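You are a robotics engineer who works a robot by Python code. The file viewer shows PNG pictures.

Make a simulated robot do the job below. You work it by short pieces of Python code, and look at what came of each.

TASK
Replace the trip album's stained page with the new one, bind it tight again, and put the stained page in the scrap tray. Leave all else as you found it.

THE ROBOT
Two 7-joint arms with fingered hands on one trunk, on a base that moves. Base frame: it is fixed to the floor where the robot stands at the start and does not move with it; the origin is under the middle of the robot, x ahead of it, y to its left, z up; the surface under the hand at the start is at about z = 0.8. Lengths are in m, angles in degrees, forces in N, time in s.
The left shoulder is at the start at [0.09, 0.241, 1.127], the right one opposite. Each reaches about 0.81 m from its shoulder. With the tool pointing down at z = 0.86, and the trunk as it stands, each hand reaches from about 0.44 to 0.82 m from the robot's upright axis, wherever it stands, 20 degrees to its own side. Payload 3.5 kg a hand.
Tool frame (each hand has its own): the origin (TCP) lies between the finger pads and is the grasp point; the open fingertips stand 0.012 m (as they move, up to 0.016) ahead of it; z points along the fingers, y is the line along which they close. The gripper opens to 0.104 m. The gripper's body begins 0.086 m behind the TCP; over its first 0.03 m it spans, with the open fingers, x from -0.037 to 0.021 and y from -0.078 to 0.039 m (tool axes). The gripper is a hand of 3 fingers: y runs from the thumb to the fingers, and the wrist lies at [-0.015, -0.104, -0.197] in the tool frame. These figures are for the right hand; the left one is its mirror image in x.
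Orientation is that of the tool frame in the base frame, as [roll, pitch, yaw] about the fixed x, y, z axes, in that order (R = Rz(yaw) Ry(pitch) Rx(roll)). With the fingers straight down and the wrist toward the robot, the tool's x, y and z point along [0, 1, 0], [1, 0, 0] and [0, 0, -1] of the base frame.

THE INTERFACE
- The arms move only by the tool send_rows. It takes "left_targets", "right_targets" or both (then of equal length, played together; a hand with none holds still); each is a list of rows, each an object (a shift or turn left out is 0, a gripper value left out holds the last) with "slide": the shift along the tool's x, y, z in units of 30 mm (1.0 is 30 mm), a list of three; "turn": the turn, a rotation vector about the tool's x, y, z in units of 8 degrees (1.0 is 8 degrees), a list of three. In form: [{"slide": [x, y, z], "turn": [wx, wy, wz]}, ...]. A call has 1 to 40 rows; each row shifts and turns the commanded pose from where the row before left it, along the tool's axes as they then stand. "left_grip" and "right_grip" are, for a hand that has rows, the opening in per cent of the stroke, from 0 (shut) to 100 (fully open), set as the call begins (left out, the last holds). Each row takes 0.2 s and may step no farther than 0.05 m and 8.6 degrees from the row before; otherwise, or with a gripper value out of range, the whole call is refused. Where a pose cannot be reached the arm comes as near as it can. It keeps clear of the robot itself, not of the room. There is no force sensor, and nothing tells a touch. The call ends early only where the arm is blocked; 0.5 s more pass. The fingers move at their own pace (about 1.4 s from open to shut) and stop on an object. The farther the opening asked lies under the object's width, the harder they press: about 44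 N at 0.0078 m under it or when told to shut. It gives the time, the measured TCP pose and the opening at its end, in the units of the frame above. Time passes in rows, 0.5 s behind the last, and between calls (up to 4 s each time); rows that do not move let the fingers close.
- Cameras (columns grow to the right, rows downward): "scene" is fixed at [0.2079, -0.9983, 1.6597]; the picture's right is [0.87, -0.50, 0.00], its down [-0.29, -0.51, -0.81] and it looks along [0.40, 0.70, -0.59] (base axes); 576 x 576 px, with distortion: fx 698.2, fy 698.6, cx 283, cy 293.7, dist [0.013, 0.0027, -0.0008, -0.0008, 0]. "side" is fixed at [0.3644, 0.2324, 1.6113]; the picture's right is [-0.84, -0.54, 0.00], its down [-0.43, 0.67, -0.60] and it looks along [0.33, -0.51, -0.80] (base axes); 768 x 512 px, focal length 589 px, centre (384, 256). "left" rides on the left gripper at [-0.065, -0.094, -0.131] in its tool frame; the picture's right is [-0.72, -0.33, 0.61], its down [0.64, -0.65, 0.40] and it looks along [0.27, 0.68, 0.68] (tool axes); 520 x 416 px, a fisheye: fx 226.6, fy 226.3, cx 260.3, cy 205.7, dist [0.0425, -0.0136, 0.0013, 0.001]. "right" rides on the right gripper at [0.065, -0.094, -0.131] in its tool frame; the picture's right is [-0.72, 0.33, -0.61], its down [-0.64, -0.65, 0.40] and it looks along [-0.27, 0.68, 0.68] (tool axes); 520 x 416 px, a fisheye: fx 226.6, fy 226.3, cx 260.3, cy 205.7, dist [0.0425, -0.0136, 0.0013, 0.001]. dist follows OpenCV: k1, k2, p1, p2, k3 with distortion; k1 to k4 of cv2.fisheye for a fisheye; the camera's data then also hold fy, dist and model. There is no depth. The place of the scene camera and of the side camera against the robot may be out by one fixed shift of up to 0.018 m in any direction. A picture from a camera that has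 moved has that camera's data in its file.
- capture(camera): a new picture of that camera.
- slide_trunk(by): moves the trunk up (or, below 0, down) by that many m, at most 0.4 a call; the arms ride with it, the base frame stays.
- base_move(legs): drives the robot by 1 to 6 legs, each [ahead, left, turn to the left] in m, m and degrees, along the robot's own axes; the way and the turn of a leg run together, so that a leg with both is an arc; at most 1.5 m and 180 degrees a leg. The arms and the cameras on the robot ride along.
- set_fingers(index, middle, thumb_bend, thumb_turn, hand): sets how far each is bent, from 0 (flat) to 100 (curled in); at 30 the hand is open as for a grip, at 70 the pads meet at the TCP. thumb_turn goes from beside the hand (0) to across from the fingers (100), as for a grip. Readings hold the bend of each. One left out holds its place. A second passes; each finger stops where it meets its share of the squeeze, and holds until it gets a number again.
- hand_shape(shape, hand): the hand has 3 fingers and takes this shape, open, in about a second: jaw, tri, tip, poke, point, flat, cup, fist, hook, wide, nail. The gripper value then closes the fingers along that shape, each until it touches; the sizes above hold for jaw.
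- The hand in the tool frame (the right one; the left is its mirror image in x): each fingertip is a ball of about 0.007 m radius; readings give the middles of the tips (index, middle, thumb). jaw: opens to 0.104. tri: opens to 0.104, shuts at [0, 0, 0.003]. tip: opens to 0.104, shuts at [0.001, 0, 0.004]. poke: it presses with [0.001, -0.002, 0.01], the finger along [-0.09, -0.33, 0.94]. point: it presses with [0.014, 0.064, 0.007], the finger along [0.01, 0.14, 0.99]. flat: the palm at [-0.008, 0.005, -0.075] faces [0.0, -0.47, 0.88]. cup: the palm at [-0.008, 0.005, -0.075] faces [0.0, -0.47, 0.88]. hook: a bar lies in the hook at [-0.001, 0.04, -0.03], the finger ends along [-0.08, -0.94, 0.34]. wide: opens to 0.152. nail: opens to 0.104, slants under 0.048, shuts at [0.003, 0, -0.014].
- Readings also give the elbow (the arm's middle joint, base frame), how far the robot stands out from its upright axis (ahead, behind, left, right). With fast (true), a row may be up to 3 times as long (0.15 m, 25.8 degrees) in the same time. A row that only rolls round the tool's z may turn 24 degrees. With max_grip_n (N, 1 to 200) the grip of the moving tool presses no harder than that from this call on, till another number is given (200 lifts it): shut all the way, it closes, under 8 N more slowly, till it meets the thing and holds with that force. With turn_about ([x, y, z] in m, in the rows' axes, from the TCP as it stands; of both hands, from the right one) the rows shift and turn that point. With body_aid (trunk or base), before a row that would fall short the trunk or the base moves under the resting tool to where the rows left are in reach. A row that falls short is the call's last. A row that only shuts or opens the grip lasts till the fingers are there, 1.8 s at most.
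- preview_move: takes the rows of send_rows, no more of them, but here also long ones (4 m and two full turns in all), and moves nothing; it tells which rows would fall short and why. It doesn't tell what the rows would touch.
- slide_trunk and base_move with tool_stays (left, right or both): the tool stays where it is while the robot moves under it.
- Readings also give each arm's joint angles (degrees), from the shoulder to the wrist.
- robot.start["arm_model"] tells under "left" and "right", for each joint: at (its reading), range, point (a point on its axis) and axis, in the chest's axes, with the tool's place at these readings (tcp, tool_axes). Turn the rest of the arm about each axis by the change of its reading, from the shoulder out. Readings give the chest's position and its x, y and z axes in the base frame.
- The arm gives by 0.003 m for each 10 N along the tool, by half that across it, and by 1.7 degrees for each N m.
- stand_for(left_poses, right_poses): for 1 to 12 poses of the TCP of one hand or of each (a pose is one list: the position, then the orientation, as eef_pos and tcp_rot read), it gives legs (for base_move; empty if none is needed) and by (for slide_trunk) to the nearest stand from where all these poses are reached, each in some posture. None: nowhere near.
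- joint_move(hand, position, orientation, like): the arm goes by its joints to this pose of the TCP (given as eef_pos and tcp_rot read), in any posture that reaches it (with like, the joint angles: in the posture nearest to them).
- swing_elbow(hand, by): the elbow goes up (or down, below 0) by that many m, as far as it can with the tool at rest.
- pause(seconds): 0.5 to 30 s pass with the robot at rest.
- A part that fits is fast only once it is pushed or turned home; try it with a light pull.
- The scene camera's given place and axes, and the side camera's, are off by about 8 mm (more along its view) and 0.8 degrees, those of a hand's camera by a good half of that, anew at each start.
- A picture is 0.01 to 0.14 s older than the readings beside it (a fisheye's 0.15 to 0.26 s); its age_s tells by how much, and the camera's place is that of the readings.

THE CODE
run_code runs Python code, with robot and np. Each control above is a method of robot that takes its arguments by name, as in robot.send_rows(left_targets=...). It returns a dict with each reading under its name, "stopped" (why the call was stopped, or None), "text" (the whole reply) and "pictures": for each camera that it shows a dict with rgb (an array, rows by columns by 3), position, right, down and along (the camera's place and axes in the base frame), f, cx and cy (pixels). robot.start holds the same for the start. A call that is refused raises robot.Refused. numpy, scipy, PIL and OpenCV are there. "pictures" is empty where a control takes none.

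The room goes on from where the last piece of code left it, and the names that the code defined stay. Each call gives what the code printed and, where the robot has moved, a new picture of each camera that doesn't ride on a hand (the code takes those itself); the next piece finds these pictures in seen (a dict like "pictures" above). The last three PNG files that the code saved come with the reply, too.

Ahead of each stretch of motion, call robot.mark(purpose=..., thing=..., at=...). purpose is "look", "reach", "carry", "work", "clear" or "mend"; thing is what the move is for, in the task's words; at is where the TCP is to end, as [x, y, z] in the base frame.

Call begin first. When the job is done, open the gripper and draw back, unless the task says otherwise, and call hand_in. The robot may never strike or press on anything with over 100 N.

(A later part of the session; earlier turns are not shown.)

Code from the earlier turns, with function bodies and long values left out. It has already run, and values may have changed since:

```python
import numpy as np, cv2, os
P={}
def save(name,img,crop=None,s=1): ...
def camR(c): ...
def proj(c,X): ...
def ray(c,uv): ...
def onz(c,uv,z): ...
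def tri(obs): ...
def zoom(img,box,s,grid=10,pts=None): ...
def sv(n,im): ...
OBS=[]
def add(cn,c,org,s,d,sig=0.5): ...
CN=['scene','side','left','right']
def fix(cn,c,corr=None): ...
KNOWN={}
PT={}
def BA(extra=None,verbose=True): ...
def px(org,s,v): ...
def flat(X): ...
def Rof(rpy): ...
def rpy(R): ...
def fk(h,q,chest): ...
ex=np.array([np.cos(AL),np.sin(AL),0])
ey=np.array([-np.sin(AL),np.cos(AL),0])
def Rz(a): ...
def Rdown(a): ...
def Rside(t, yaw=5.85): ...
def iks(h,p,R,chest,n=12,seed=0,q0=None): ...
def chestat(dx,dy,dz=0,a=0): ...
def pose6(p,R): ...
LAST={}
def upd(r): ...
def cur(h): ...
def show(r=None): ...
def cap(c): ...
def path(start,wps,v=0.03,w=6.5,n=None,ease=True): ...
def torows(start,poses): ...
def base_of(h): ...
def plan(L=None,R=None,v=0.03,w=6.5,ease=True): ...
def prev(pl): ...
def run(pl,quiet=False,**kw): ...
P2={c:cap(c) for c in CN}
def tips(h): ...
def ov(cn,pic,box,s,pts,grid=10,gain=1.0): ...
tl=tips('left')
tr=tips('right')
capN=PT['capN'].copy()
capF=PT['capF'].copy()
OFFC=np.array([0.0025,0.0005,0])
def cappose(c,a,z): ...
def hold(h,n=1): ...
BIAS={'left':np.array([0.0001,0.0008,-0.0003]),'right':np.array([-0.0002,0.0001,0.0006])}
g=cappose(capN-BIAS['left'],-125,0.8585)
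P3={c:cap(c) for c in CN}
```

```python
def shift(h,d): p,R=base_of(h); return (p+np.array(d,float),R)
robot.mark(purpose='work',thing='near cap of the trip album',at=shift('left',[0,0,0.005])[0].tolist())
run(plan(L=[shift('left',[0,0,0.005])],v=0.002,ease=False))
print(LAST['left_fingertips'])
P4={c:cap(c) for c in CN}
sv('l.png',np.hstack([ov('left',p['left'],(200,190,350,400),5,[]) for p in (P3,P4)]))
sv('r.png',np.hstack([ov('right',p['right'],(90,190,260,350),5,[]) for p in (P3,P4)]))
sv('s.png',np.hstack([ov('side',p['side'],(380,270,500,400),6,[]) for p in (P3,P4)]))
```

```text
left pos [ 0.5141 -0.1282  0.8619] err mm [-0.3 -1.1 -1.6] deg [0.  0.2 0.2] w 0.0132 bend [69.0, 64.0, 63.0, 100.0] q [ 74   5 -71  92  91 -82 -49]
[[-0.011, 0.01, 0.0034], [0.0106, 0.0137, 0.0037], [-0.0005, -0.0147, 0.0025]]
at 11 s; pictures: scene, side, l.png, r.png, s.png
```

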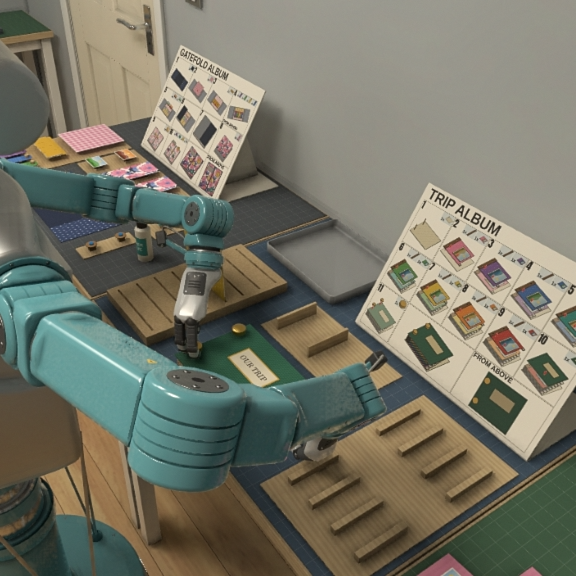

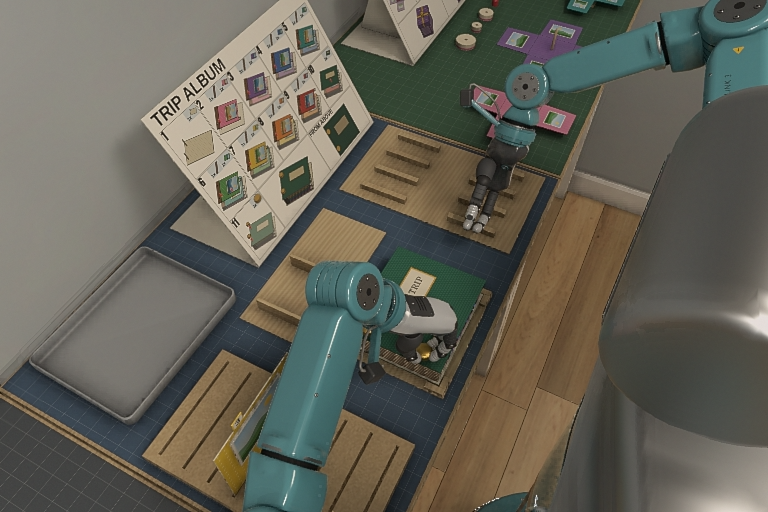

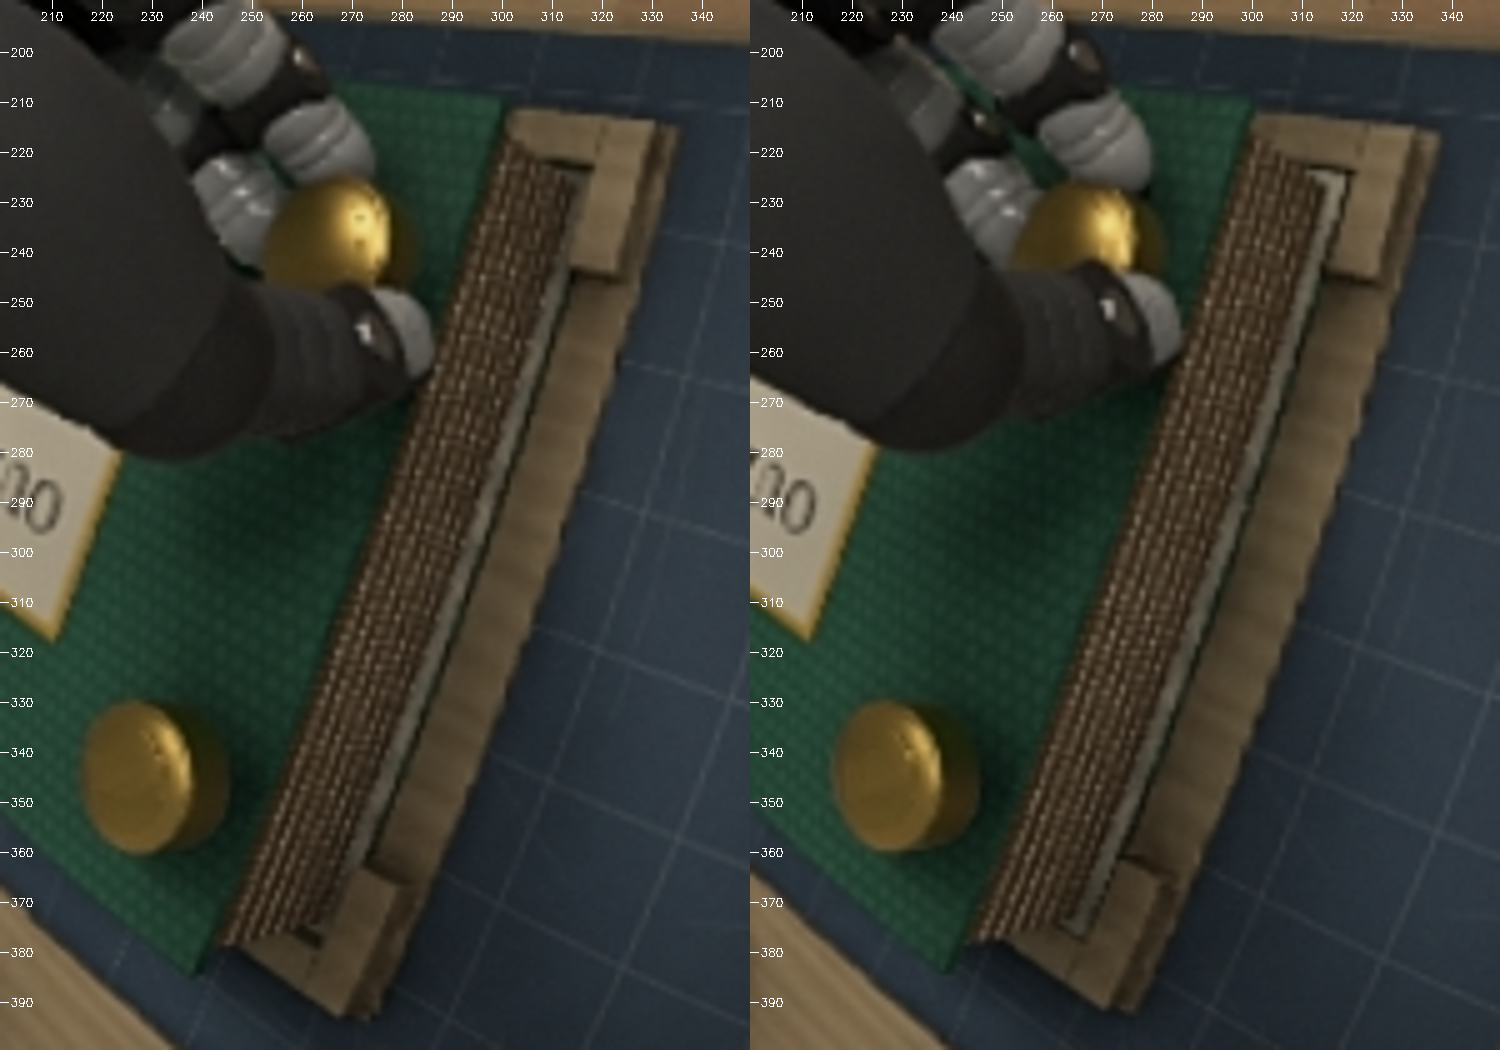

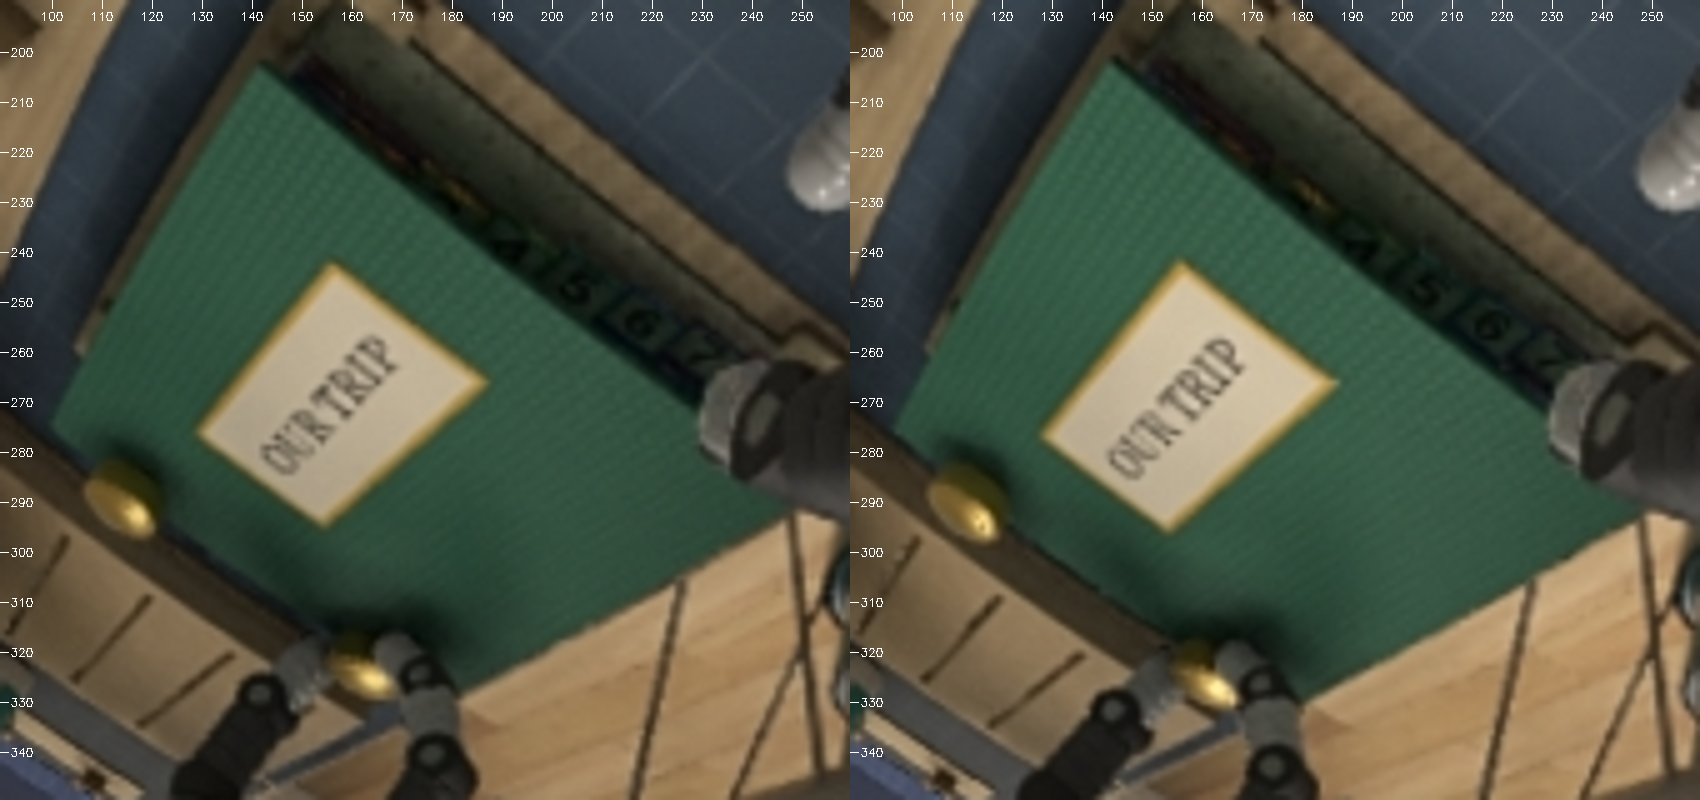

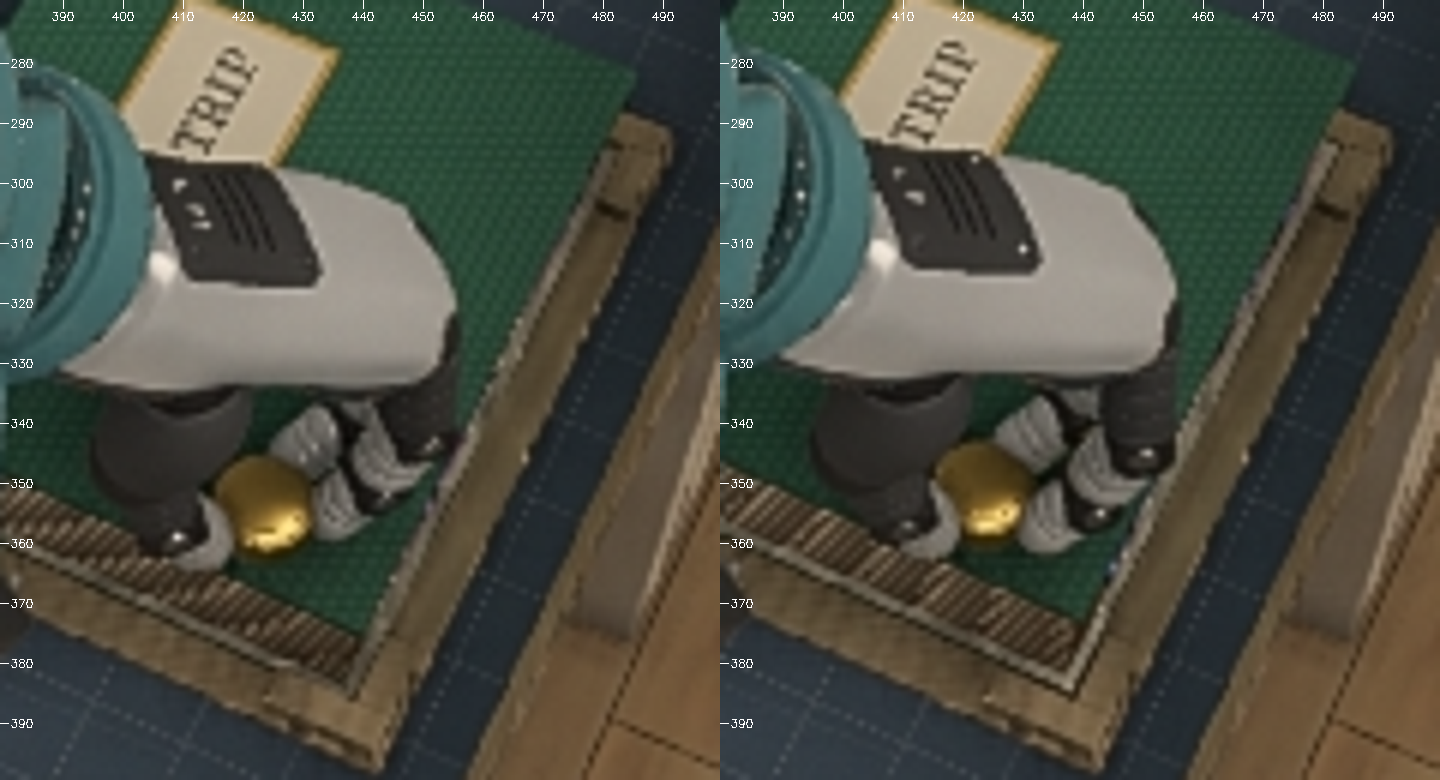

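```python
def twist(h,da,dz=0,off=OFFC,step=7.5):
    p,R=base_of(h); c=p+R@off; n=int(np.ceil(abs(da)/step)); out=[]
    for i in range(1,n+1):
        Q=Rz(da*i/n)@R; out.append((c+[0,0,dz*i/n]-Q@off,Q))
    return {h:out}
robot.mark(purpose='work',thing='near cap of the trip album',at=shift('left',[0,0,-0.005])[0].tolist())
run(plan(L=[shift('left',[0,0,-0.005])],v=0.0026,ease=False))
P5={c:cap(c) for c in CN}; print(LAST['left_fingertips'])
run(twist('left',25,step=6.3))
print(LAST['left_fingertips'])
P6={c:cap(c) for c in CN}
sv('l.png',np.hstack([ov('left',p['left'],(200,170,360,400),5,[]) for p in (P5,P6)]))
sv('r.png',np.hstack([ov('right',p['right'],(90,190,260,350),5,[]) for p in (P5,P6)]))
sv('s.png',np.hstack([ov('side',p['side'],(380,270,500,400),6,[]) for p in (P5,P6)]))
```

```text
left pos [ 0.5098 -0.1238  0.86  ] err mm [-4.6  3.3  1.5] deg [ 0.1  0.4 -0.3] w 0.0134 bend [70.0, 64.0, 63.0, 100.0] q [ 74   5 -72  93  91 -82 -50]
[[-0.006, 0.0089, 0.002], [0.0109, 0.0152, 0.0039], [-0.0009, -0.0142, 0.0015]]
left pos [ 0.511  -0.127   0.8597] err mm [-2.8  1.   1.2] deg [-0.3  0.3 -0.5] w 0.0131 bend [71.0, 65.0, 63.0, 100.0] q [ 72  11 -73 106  77 -72 -20]
[[-0.0069, 0.0082, 0.002], [0.0127, 0.0148, 0.0031], [-0.0037, -0.013, 0.0018]]
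at 13 s; pictures: scene, side, l.png, r.png, s.png
```

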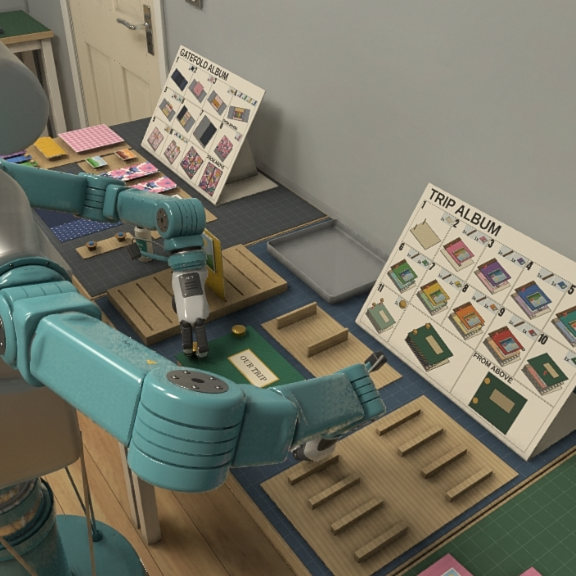

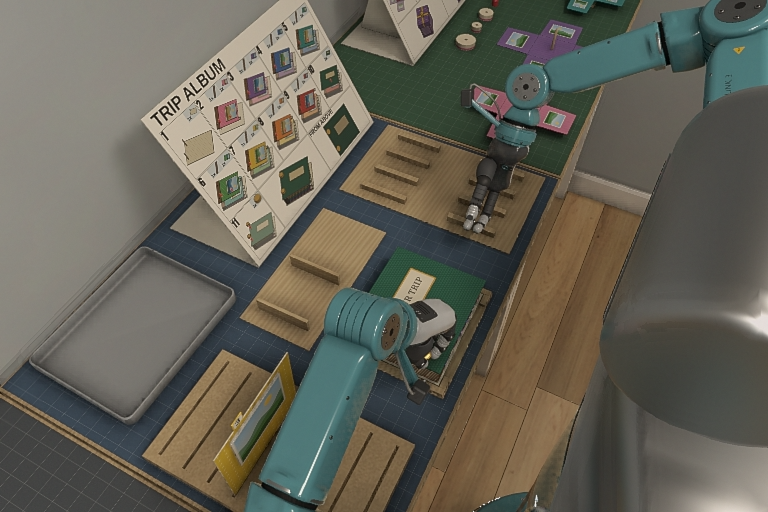

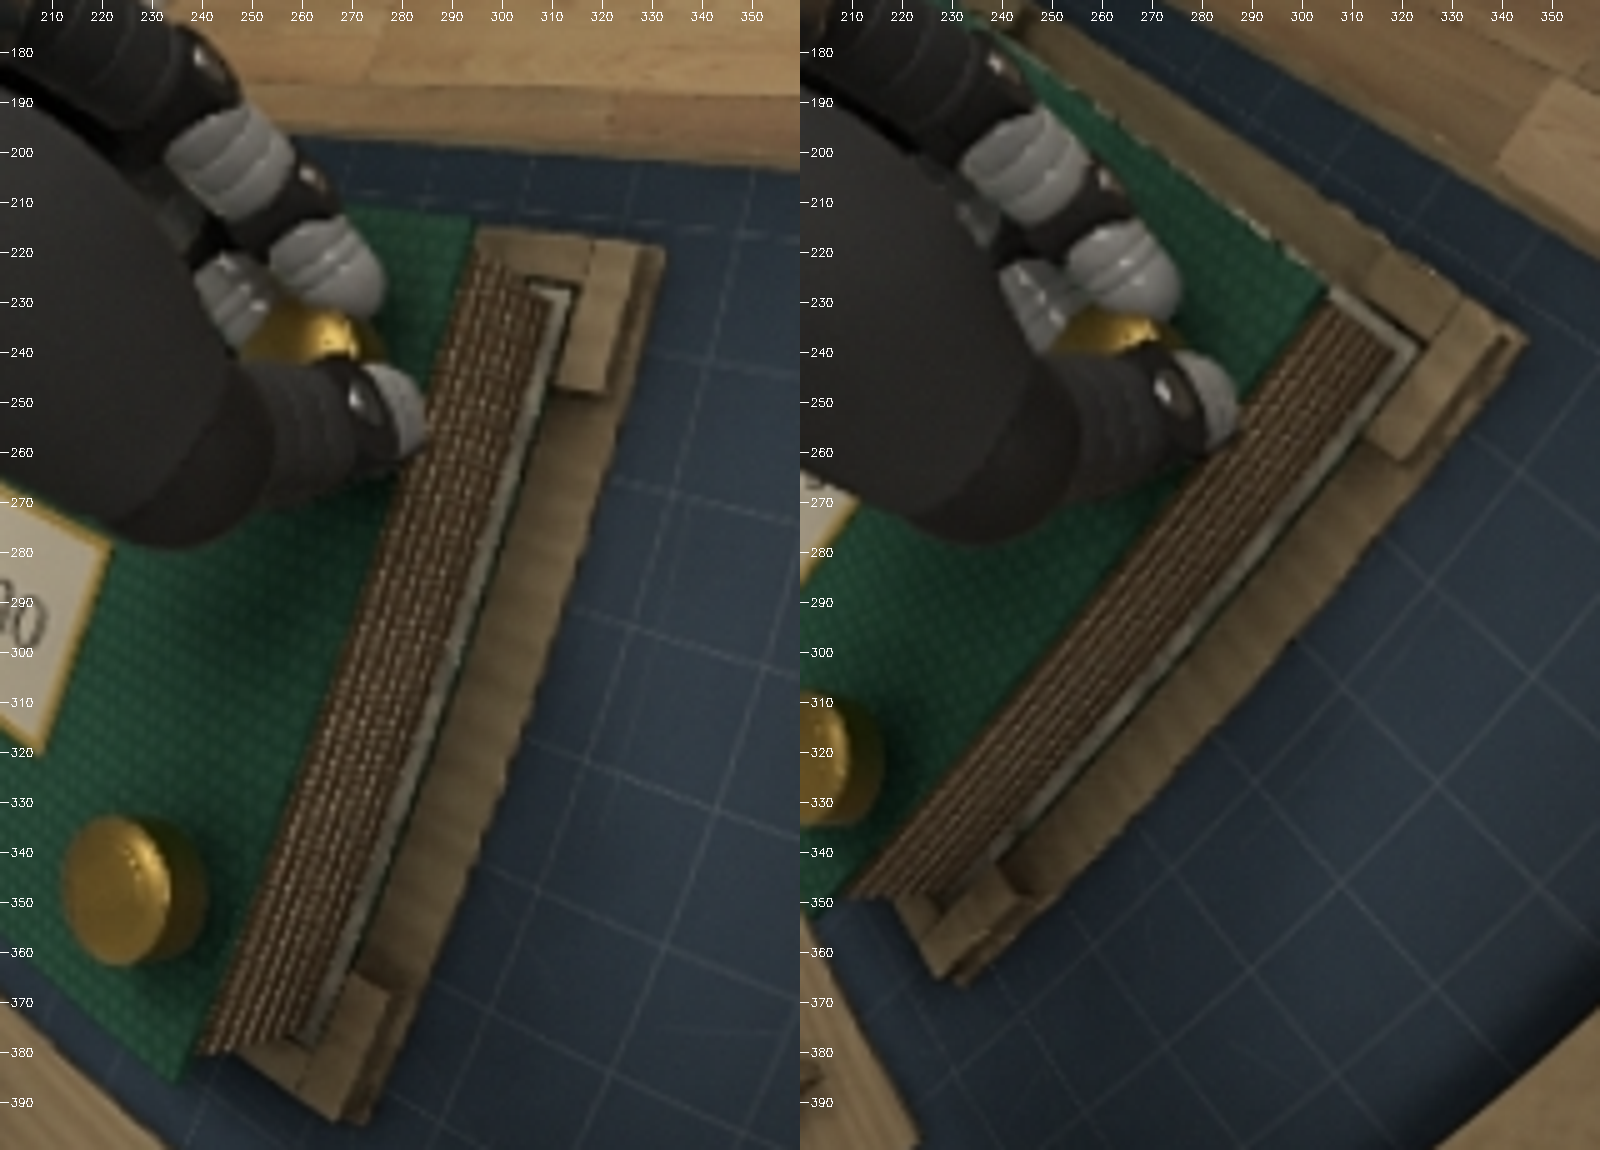

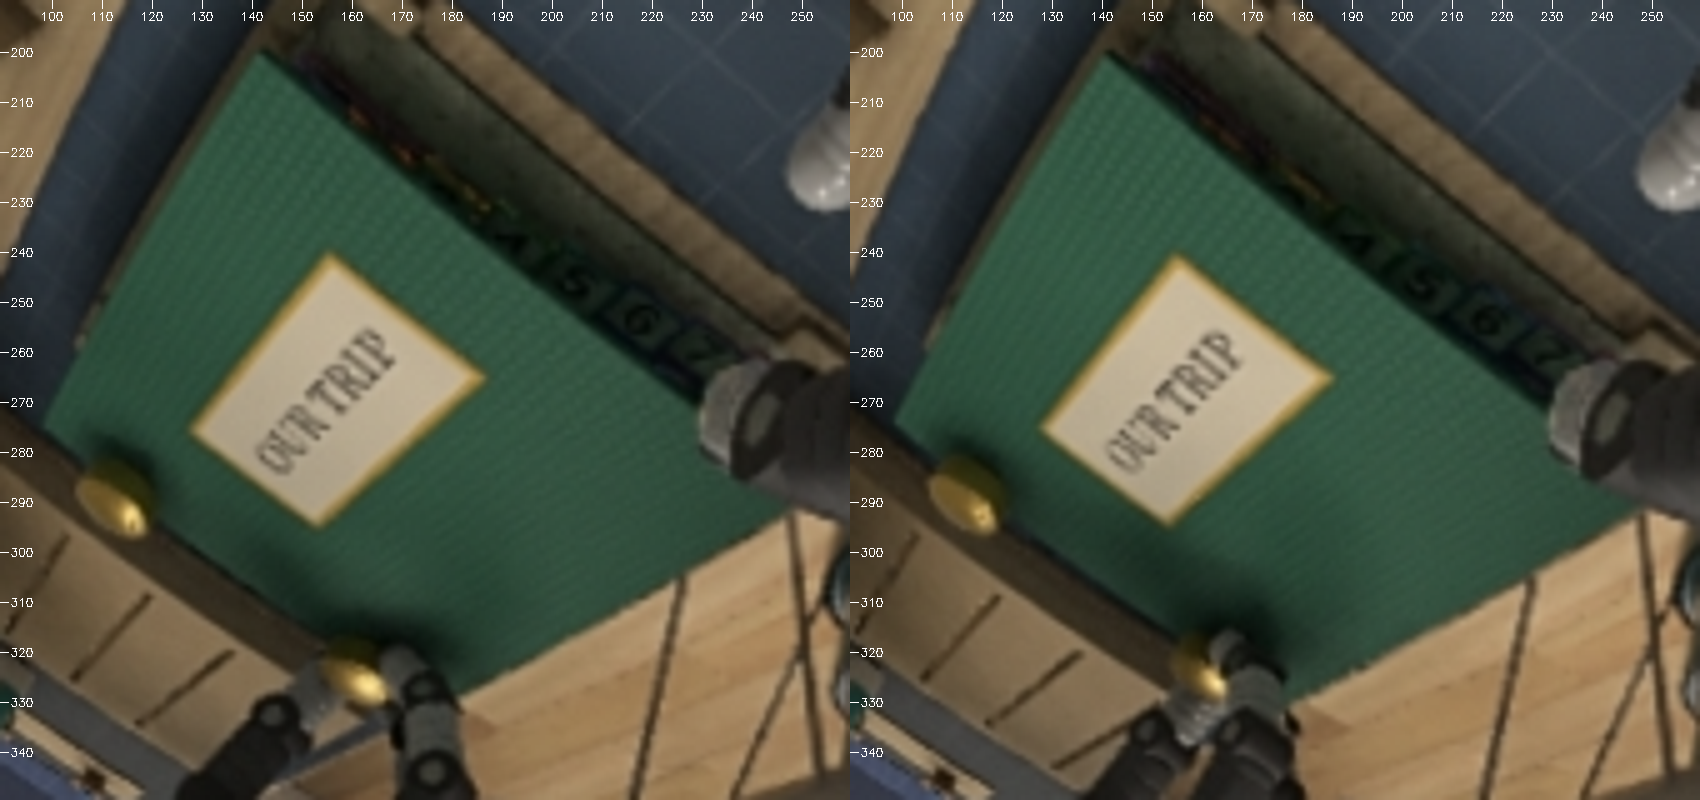

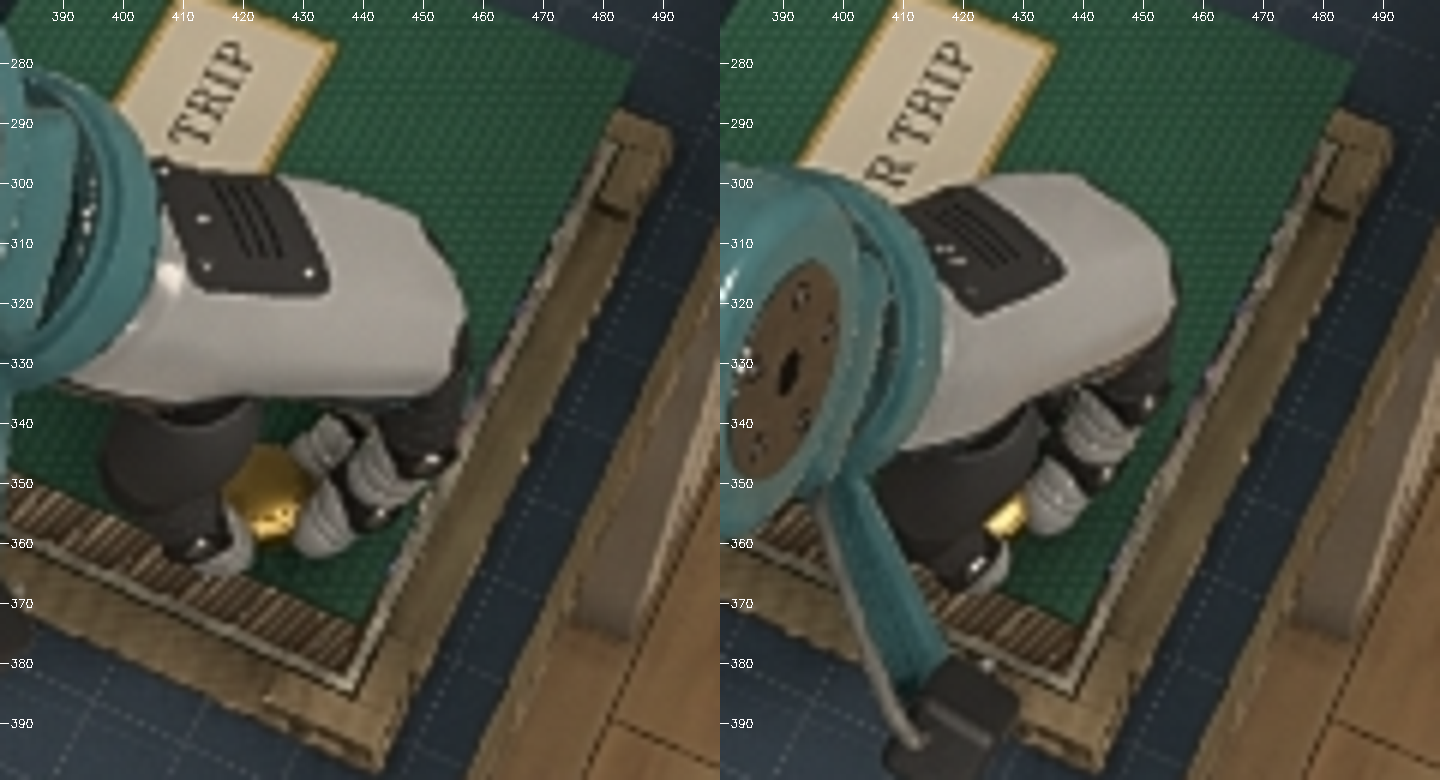

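```python
robot.mark(purpose='mend',thing='grip on the near cap',at=base_of('left')[0].tolist())
run(hold('left'),left_grip=45)
P7={c:cap(c) for c in CN}; print(LAST['left_fingertips'])
sv('l.png',np.hstack([ov('left',p['left'],(220,190,330,290),8,[capN]) for p in (P2,P7)]))
sv('r.png',np.hstack([ov('right',p['right'],(90,270,190,345),8,[]) for p in (P2,P7)]))
sv('s.png',np.hstack([ov('side',p['side'],(400,270,500,400),7,[]) for p in (P2,P7)]))
```

```text
left pos [ 0.5151 -0.1294  0.8607] err mm [ 1.3 -1.4  2.2] deg [-0.3  0.1 -0.2] w 0.0473 bend [52.0, 52.0, 50.0, 100.0] q [ 72  11 -73 105  77 -72 -20]
[[-0.0055, 0.0306, 0.0043], [0.0117, 0.0299, 0.0045], [-0.0004, -0.0318, 0.004]]
at 15 s; pictures: scene, side, l.png, r.png, s.png
```

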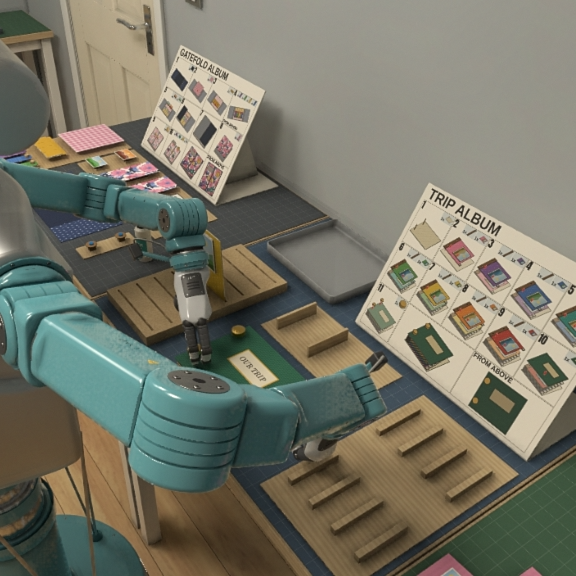

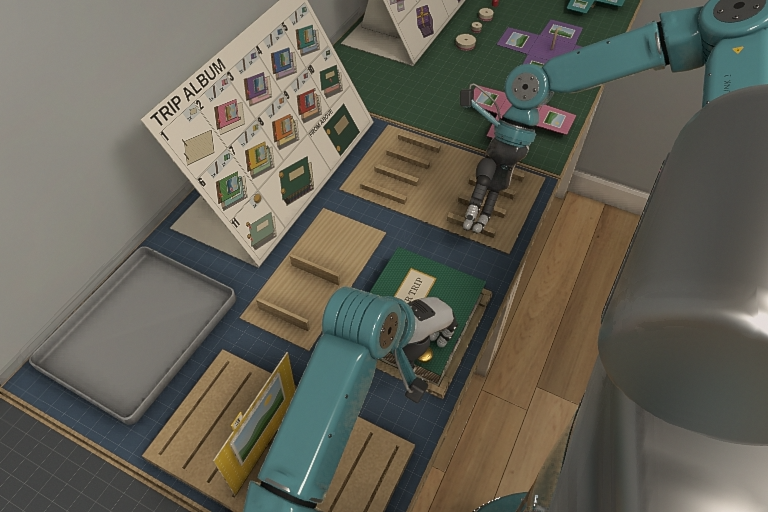

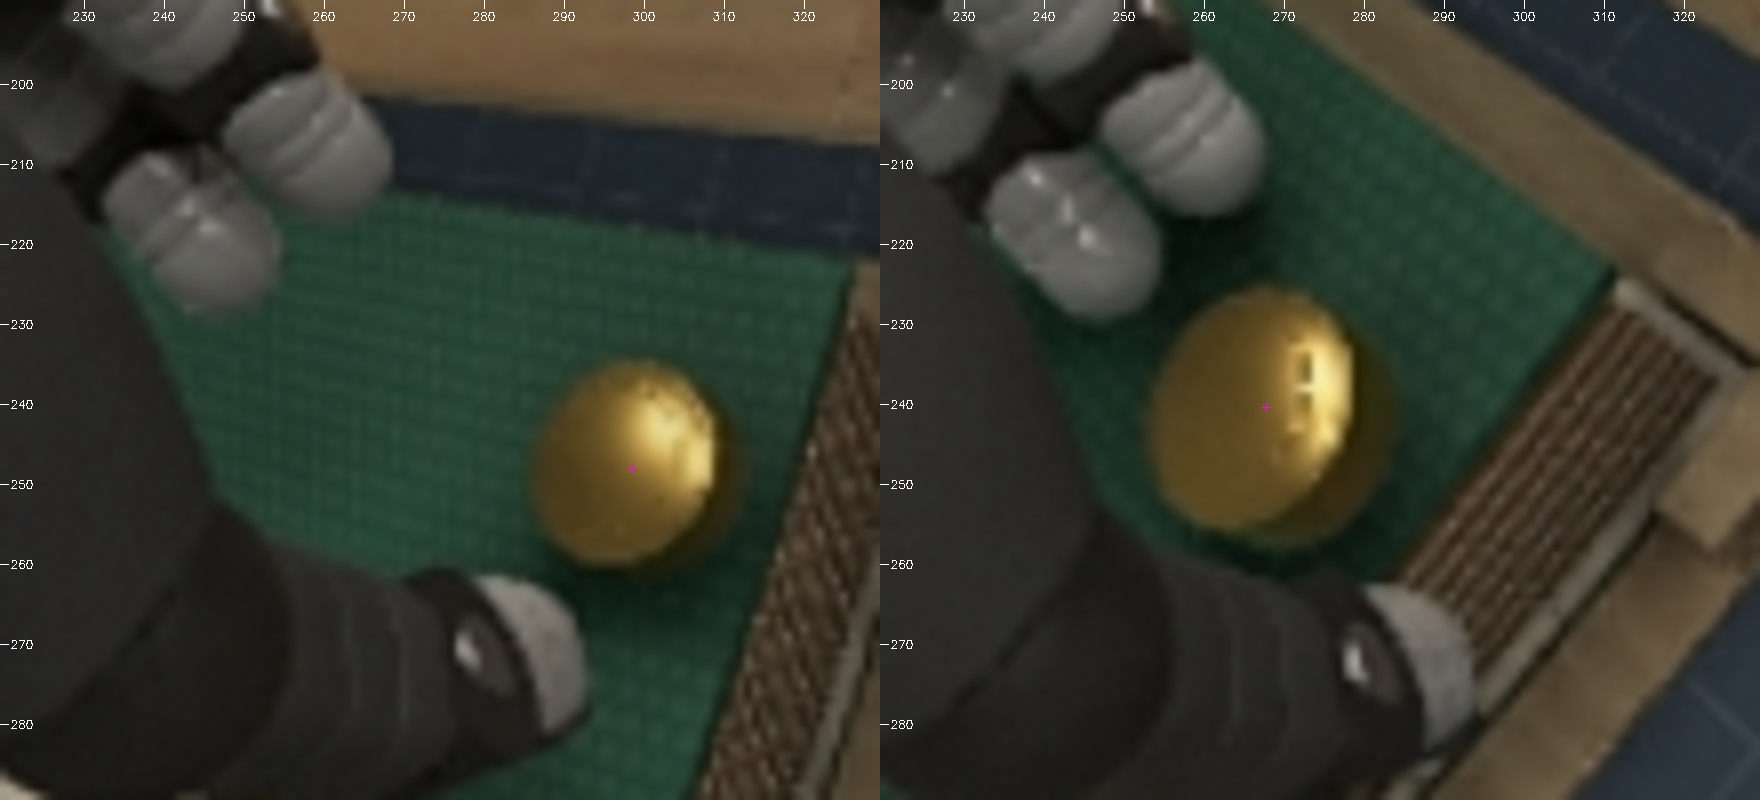

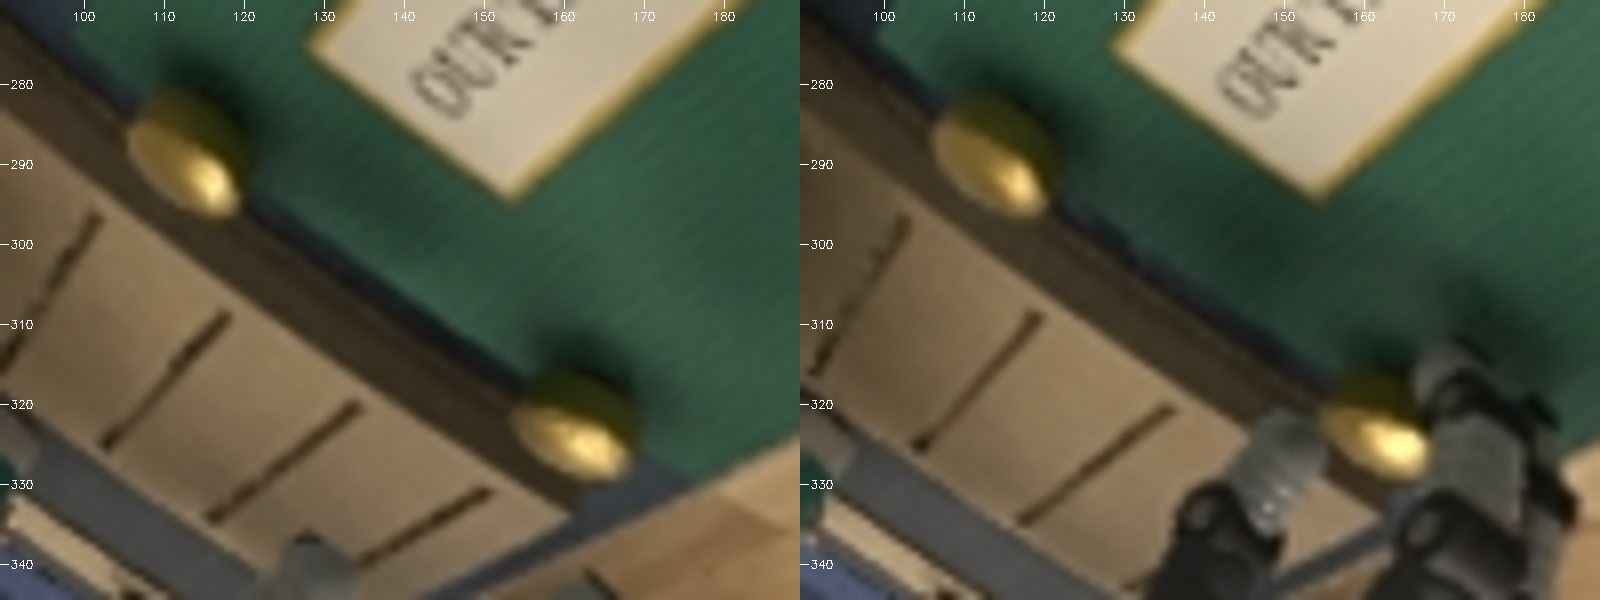

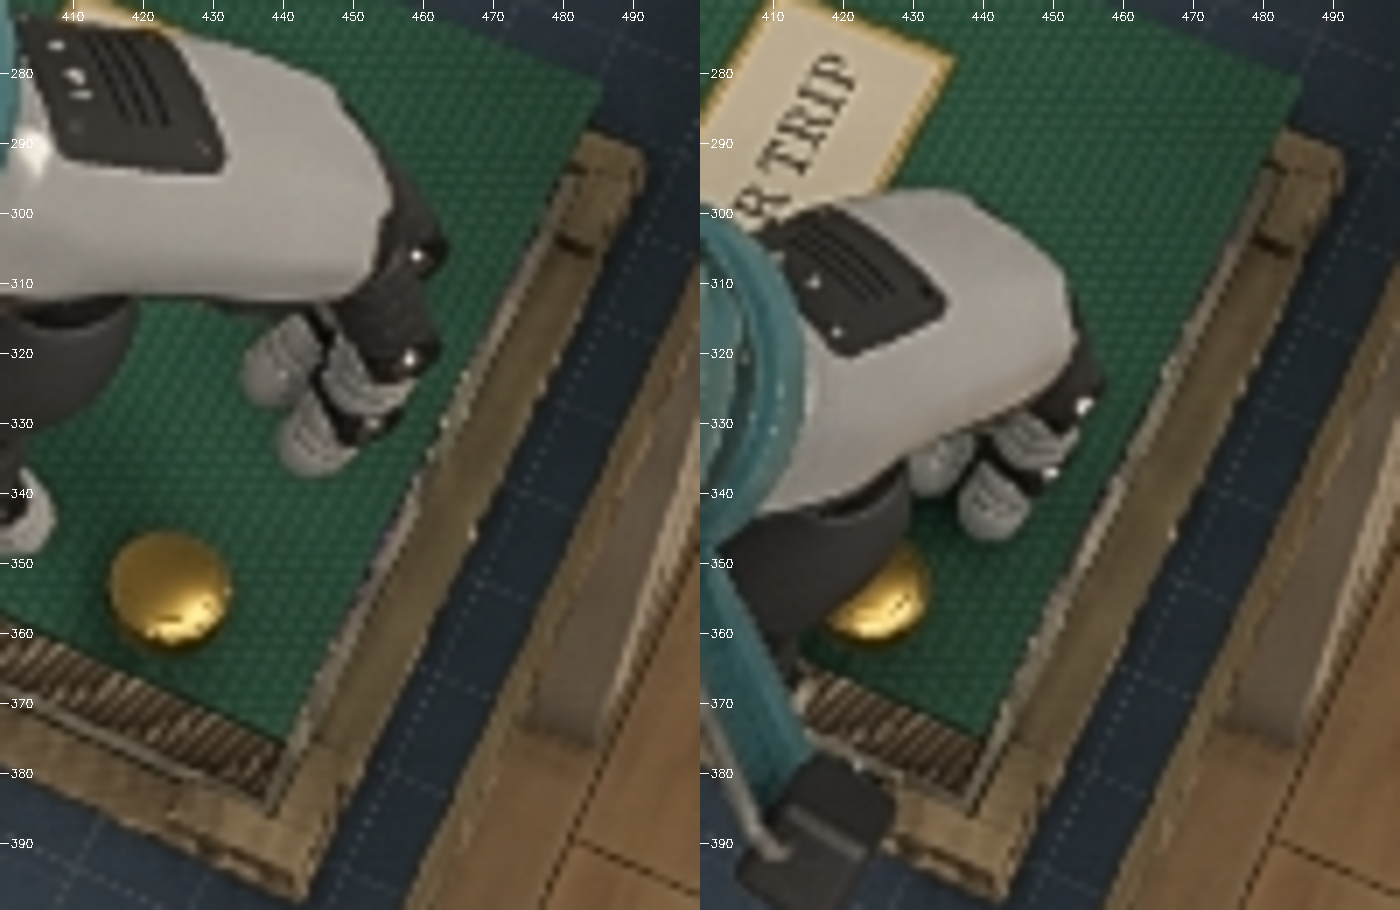

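```python
def toolpose_from_cam(h,pic):
    # nominal mount: recover the tool pose that belongs to a hand picture
    Rc,pc=MOUNT[h]; R=camR(pic)@Rc.T; return pic['position']-R@pc,R
MOUNT={}
for h in('left','right'):
    p,R=cur(h); MOUNT[h]=(R.T@camR(P7[h]),R.T@(P7[h]['position']-p)); print(h,MOUNT[h][1])
def onplane(c,uv,p0,n):
    d=ray(c,uv); return c['position']+d*((p0-c['position'])@n)/(d@n)
for PP,org,s,d in((P3,(85,240),7,dict(DIP=((621,591),.02),PIP=((636,705),.022),MCP=((545,950),.024),tIP=((397,620),.009),tMP=((325,760),.005))),(P2,(85,300),8,dict(DIP=((648,428),.02),PIP=((640,590),.022),MCP=((480,850),.024),tIP=((263,400),.009),tMP=((195,590),.005)))):
    p,R=toolpose_from_cam('left',PP['left']); c=fix('right',PP['right'])
    print({k:np.round(R.T@(onplane(c,px(org,s,v),p+R[:,0]*x,R[:,0])-p),3).tolist() for k,(v,x) in d.items()})
def circ(c,z,r,n=24): a=np.arange(n)*2*np.pi/n; return np.c_[c[0]+r*np.cos(a),c[1]+r*np.sin(a),np.full(n,z)]
def cappts(c): return list(circ(c,0.848,0.0115))+list(circ(c,0.858,0.0115))
sv('l.png',np.hstack([ov('left',P7['left'],(245,215,295,265),16,cappts(capN),gain=1.6),ov('left',P3['left'],(205,320,255,370),16,cappts(capF),gain=1.6)]))
sv('r.png',np.hstack([ov('right',P2['right'],(145,305,180,340),20,cappts(capN),gain=1.6),ov('scene',P['scene'],(177,332,212,367),20,cappts(capN),gain=1.6)]))
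```

```text
left [-0.065  -0.0958 -0.1305]
right [ 0.0662 -0.0934 -0.1315]
{'DIP': [0.02, 0.031, -0.007], 'PIP': [0.022, 0.045, -0.033], 'MCP': [0.024, 0.046, -0.087], 'tIP': [0.009, -0.026, -0.018], 'tMP': [0.005, -0.03, -0.054]}
{'DIP': [0.02, 0.041, -0.009], 'PIP': [0.022, 0.051, -0.037], 'MCP': [0.024, 0.042, -0.085], 'tIP': [0.009, -0.042, -0.019], 'tMP': [0.005, -0.04, -0.058]}
at 15 s; pictures: l.png, r.png
```

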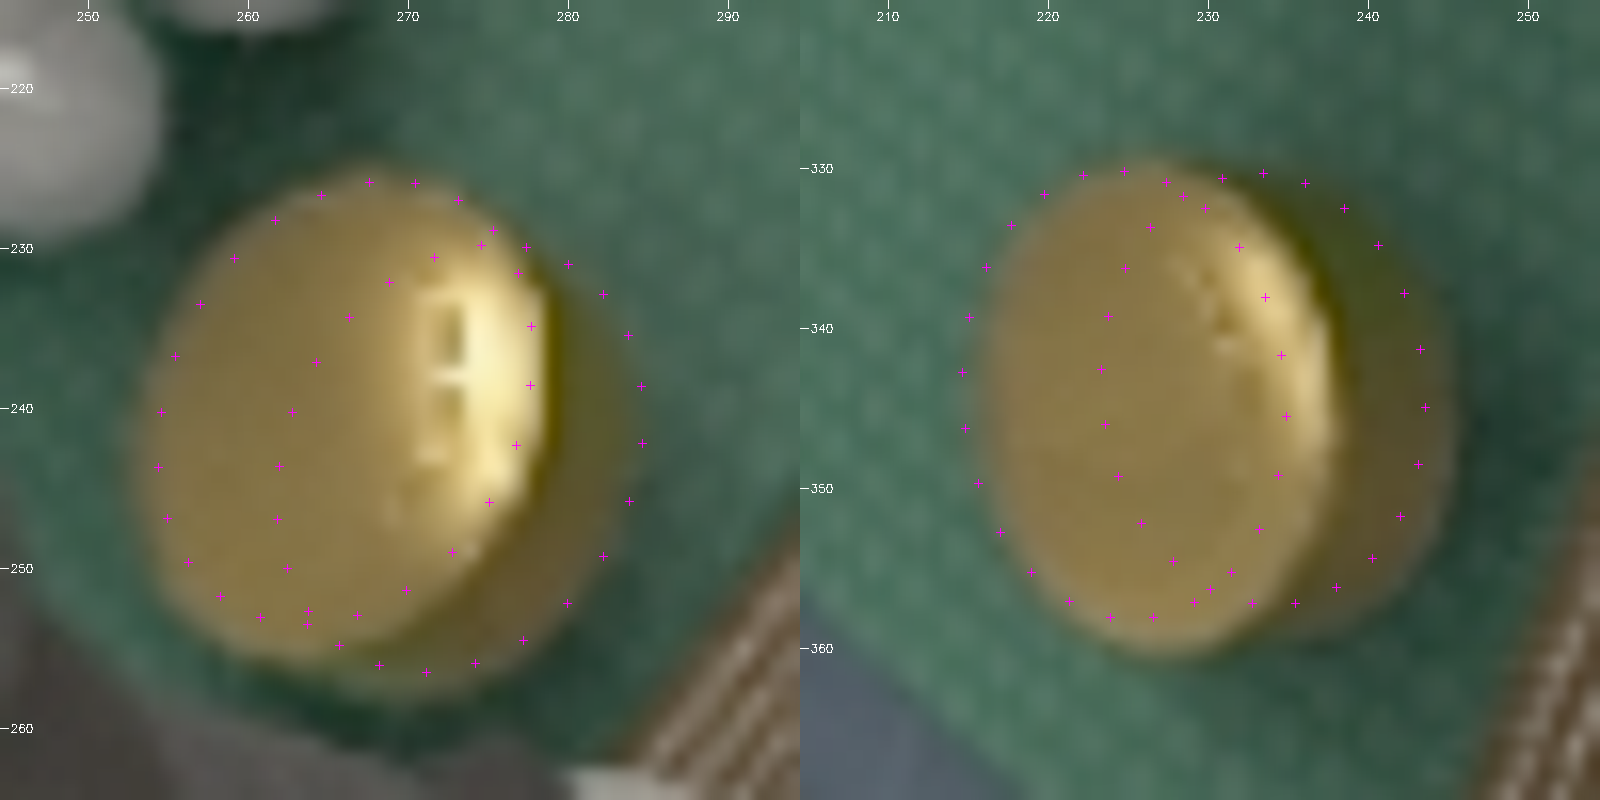

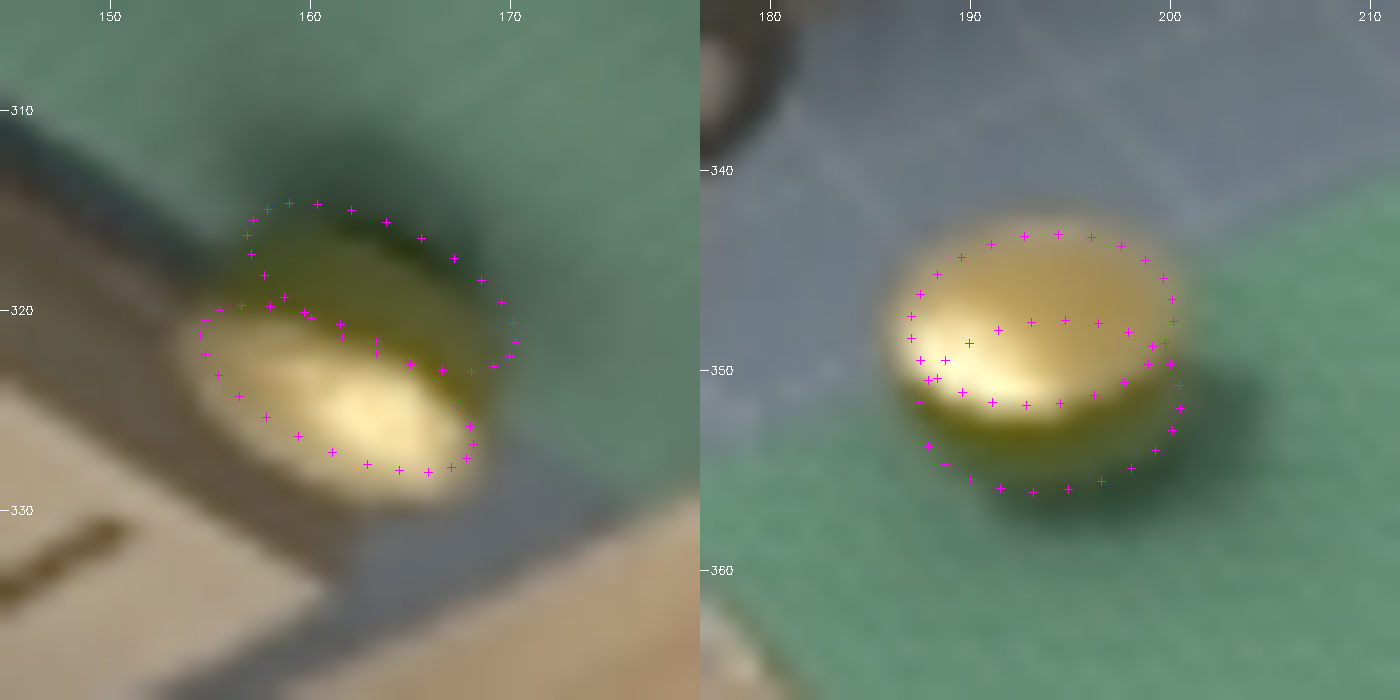

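```python
def handmodel(h,p,R,w=0.0):
    yi=0.007+w/2; sg=1 if h=='right' else -1
    ch=[[((0.006,yi,0.004),.0075),((0.006,yi+.010,-.010),.009),((0.006,.030+.4*(yi-.007),-.034),.010),((0.008,.026,-.082),.012)],
        [((-.011,yi,0.004),.0075),((-.012,yi+.012,-.009),.009),((-.014,.034+.4*(yi-.007),-.034),.010),((-.018,.03,-.088),.012)],
        [((0,-yi,.003),.008),((0,-yi-.010,-.018),.011),((0,-.028-.35*(yi-.007),-.055),.013),((0,-.034,-.092),.018)],
        [((0.004,.02,-.09),.016),((0,-.06,-.14),.025)],[((-.02,.022,-.095),.016),((-.02,-.06,-.145),.025)],
        [((-.015,-.075,-.16),.042),((-.015,-.104,-.197),.05)],[((0.066,-.096,-.135),.022),((0.03,-.10,-.165),.012)]]
    pts=[];rs=[]
    for c in ch:
        for (a,ra),(b,rb) in zip(c[:-1],c[1:]):
            for t in np.linspace(0,1,6):
                q=(np.array(a)*(1-t)+np.array(b)*t)*[sg,1,1]; pts.append(p+R@q); rs.append(ra*(1-t)+rb*t)
    return np.array(pts),np.array(rs)
def gap(A,B):
    d=np.linalg.norm(A[0][:,None]-B[0][None],axis=2)-A[1][:,None]-B[1][None]; return d.min()
ZC=0.8432
mid=(capN+capF)/2; mid[2]=ZC
def presspose(t,yaw,dx,dy,dz=0):
    R=Rside(t,yaw); c=mid+dx*ex+dy*ey+[0,0,0.007+dz]   # centre between index and middle balls
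    return (c-R@np.array([-0.0025,0.007,0.004]),R)
for t in(45,55):
  for yaw in(5.85,20):
    pr=presspose(t,yaw,0.002,-0.006); B=handmodel('right',*pr)
    print(t,yaw,'low',round((B[0][:,2]-B[1])[8:].min()-ZC,4),'N',[(a,round(gap(handmodel('left',*cappose(capN,a,0.857),0.035),B),3)) for a in(-125,-110,-100)],'F',[(a,round(gap(handmodel('left',*cappose(capF,a,0.857),0.035),B),3)) for a in(-70,-55,-40)])
```

```text
45 5.85 low -0.0013 N [(-125, np.float64(0.016)), (-110, np.float64(0.013)), (-100, np.float64(0.01))] F [(-70, np.float64(0.01)), (-55, np.float64(0.015)), (-40, np.float64(0.007))]
45 20 low -0.0013 N [(-125, np.float64(0.019)), (-110, np.float64(0.021)), (-100, np.float64(0.017))] F [(-70, np.float64(0.002)), (-55, np.float64(0.008)), (-40, np.float64(0.008))]
55 5.85 low -0.0005 N [(-125, np.float64(0.002)), (-110, np.float64(0.004)), (-100, np.float64(0.003))] F [(-70, np.float64(0.006)), (-55, np.float64(0.008)), (-40, np.float64(0.004))]
55 20 low -0.0005 N [(-125, np.float64(-0.004)), (-110, np.float64(0.009)), (-100, np.float64(0.008))] F [(-70, np.float64(0.001)), (-55, np.float64(0.003)), (-40, np.float64(0.004))]
at 15 s; pictures: none, as the robot has not moved
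```

```python
robot.mark(purpose='reach',thing='near cap of the trip album',at=[float(capN[0]),float(capN[1]),0.861])
r=upd(robot.hand_shape(shape='tip',hand='left')); print(r['stopped'],LAST['left_fingertips'],LAST['left_bend'],LAST['left_eef_pos'])
pr=presspose(45,10,0.002,-0.006,0.008)
OFFC=np.array([-0.001,0,0])
pl=plan(L=[cappose(capN-[0.001,-0.001,0],-115,0.858)],R=[(pr[0]-0.07*ey+[0,0,0.025],Rside(40,10)),pr])
prev(pl)
```

```text
None [[0.0, 0.0541, 0.0042], [0.0089, -0.003, -0.0433], [-0.0006, -0.0585, 0.0025]] [32.0, 90.0, 35.0, 98.0] [0.515, -0.1293, 0.8606]
10 rows: every row is in reach
left fingertips at the last pose, as now bent (base frame): [[0.493, -0.176, 0.854], [0.526, -0.129, 0.902], [0.541, -0.074, 0.856]]
right fingertips at the last pose, as now bent (base frame): [[0.573, -0.139, 0.847], [0.556, -0.141, 0.848], [0.562, -0.109, 0.881]]
at 16 s; pictures: scene, side
```

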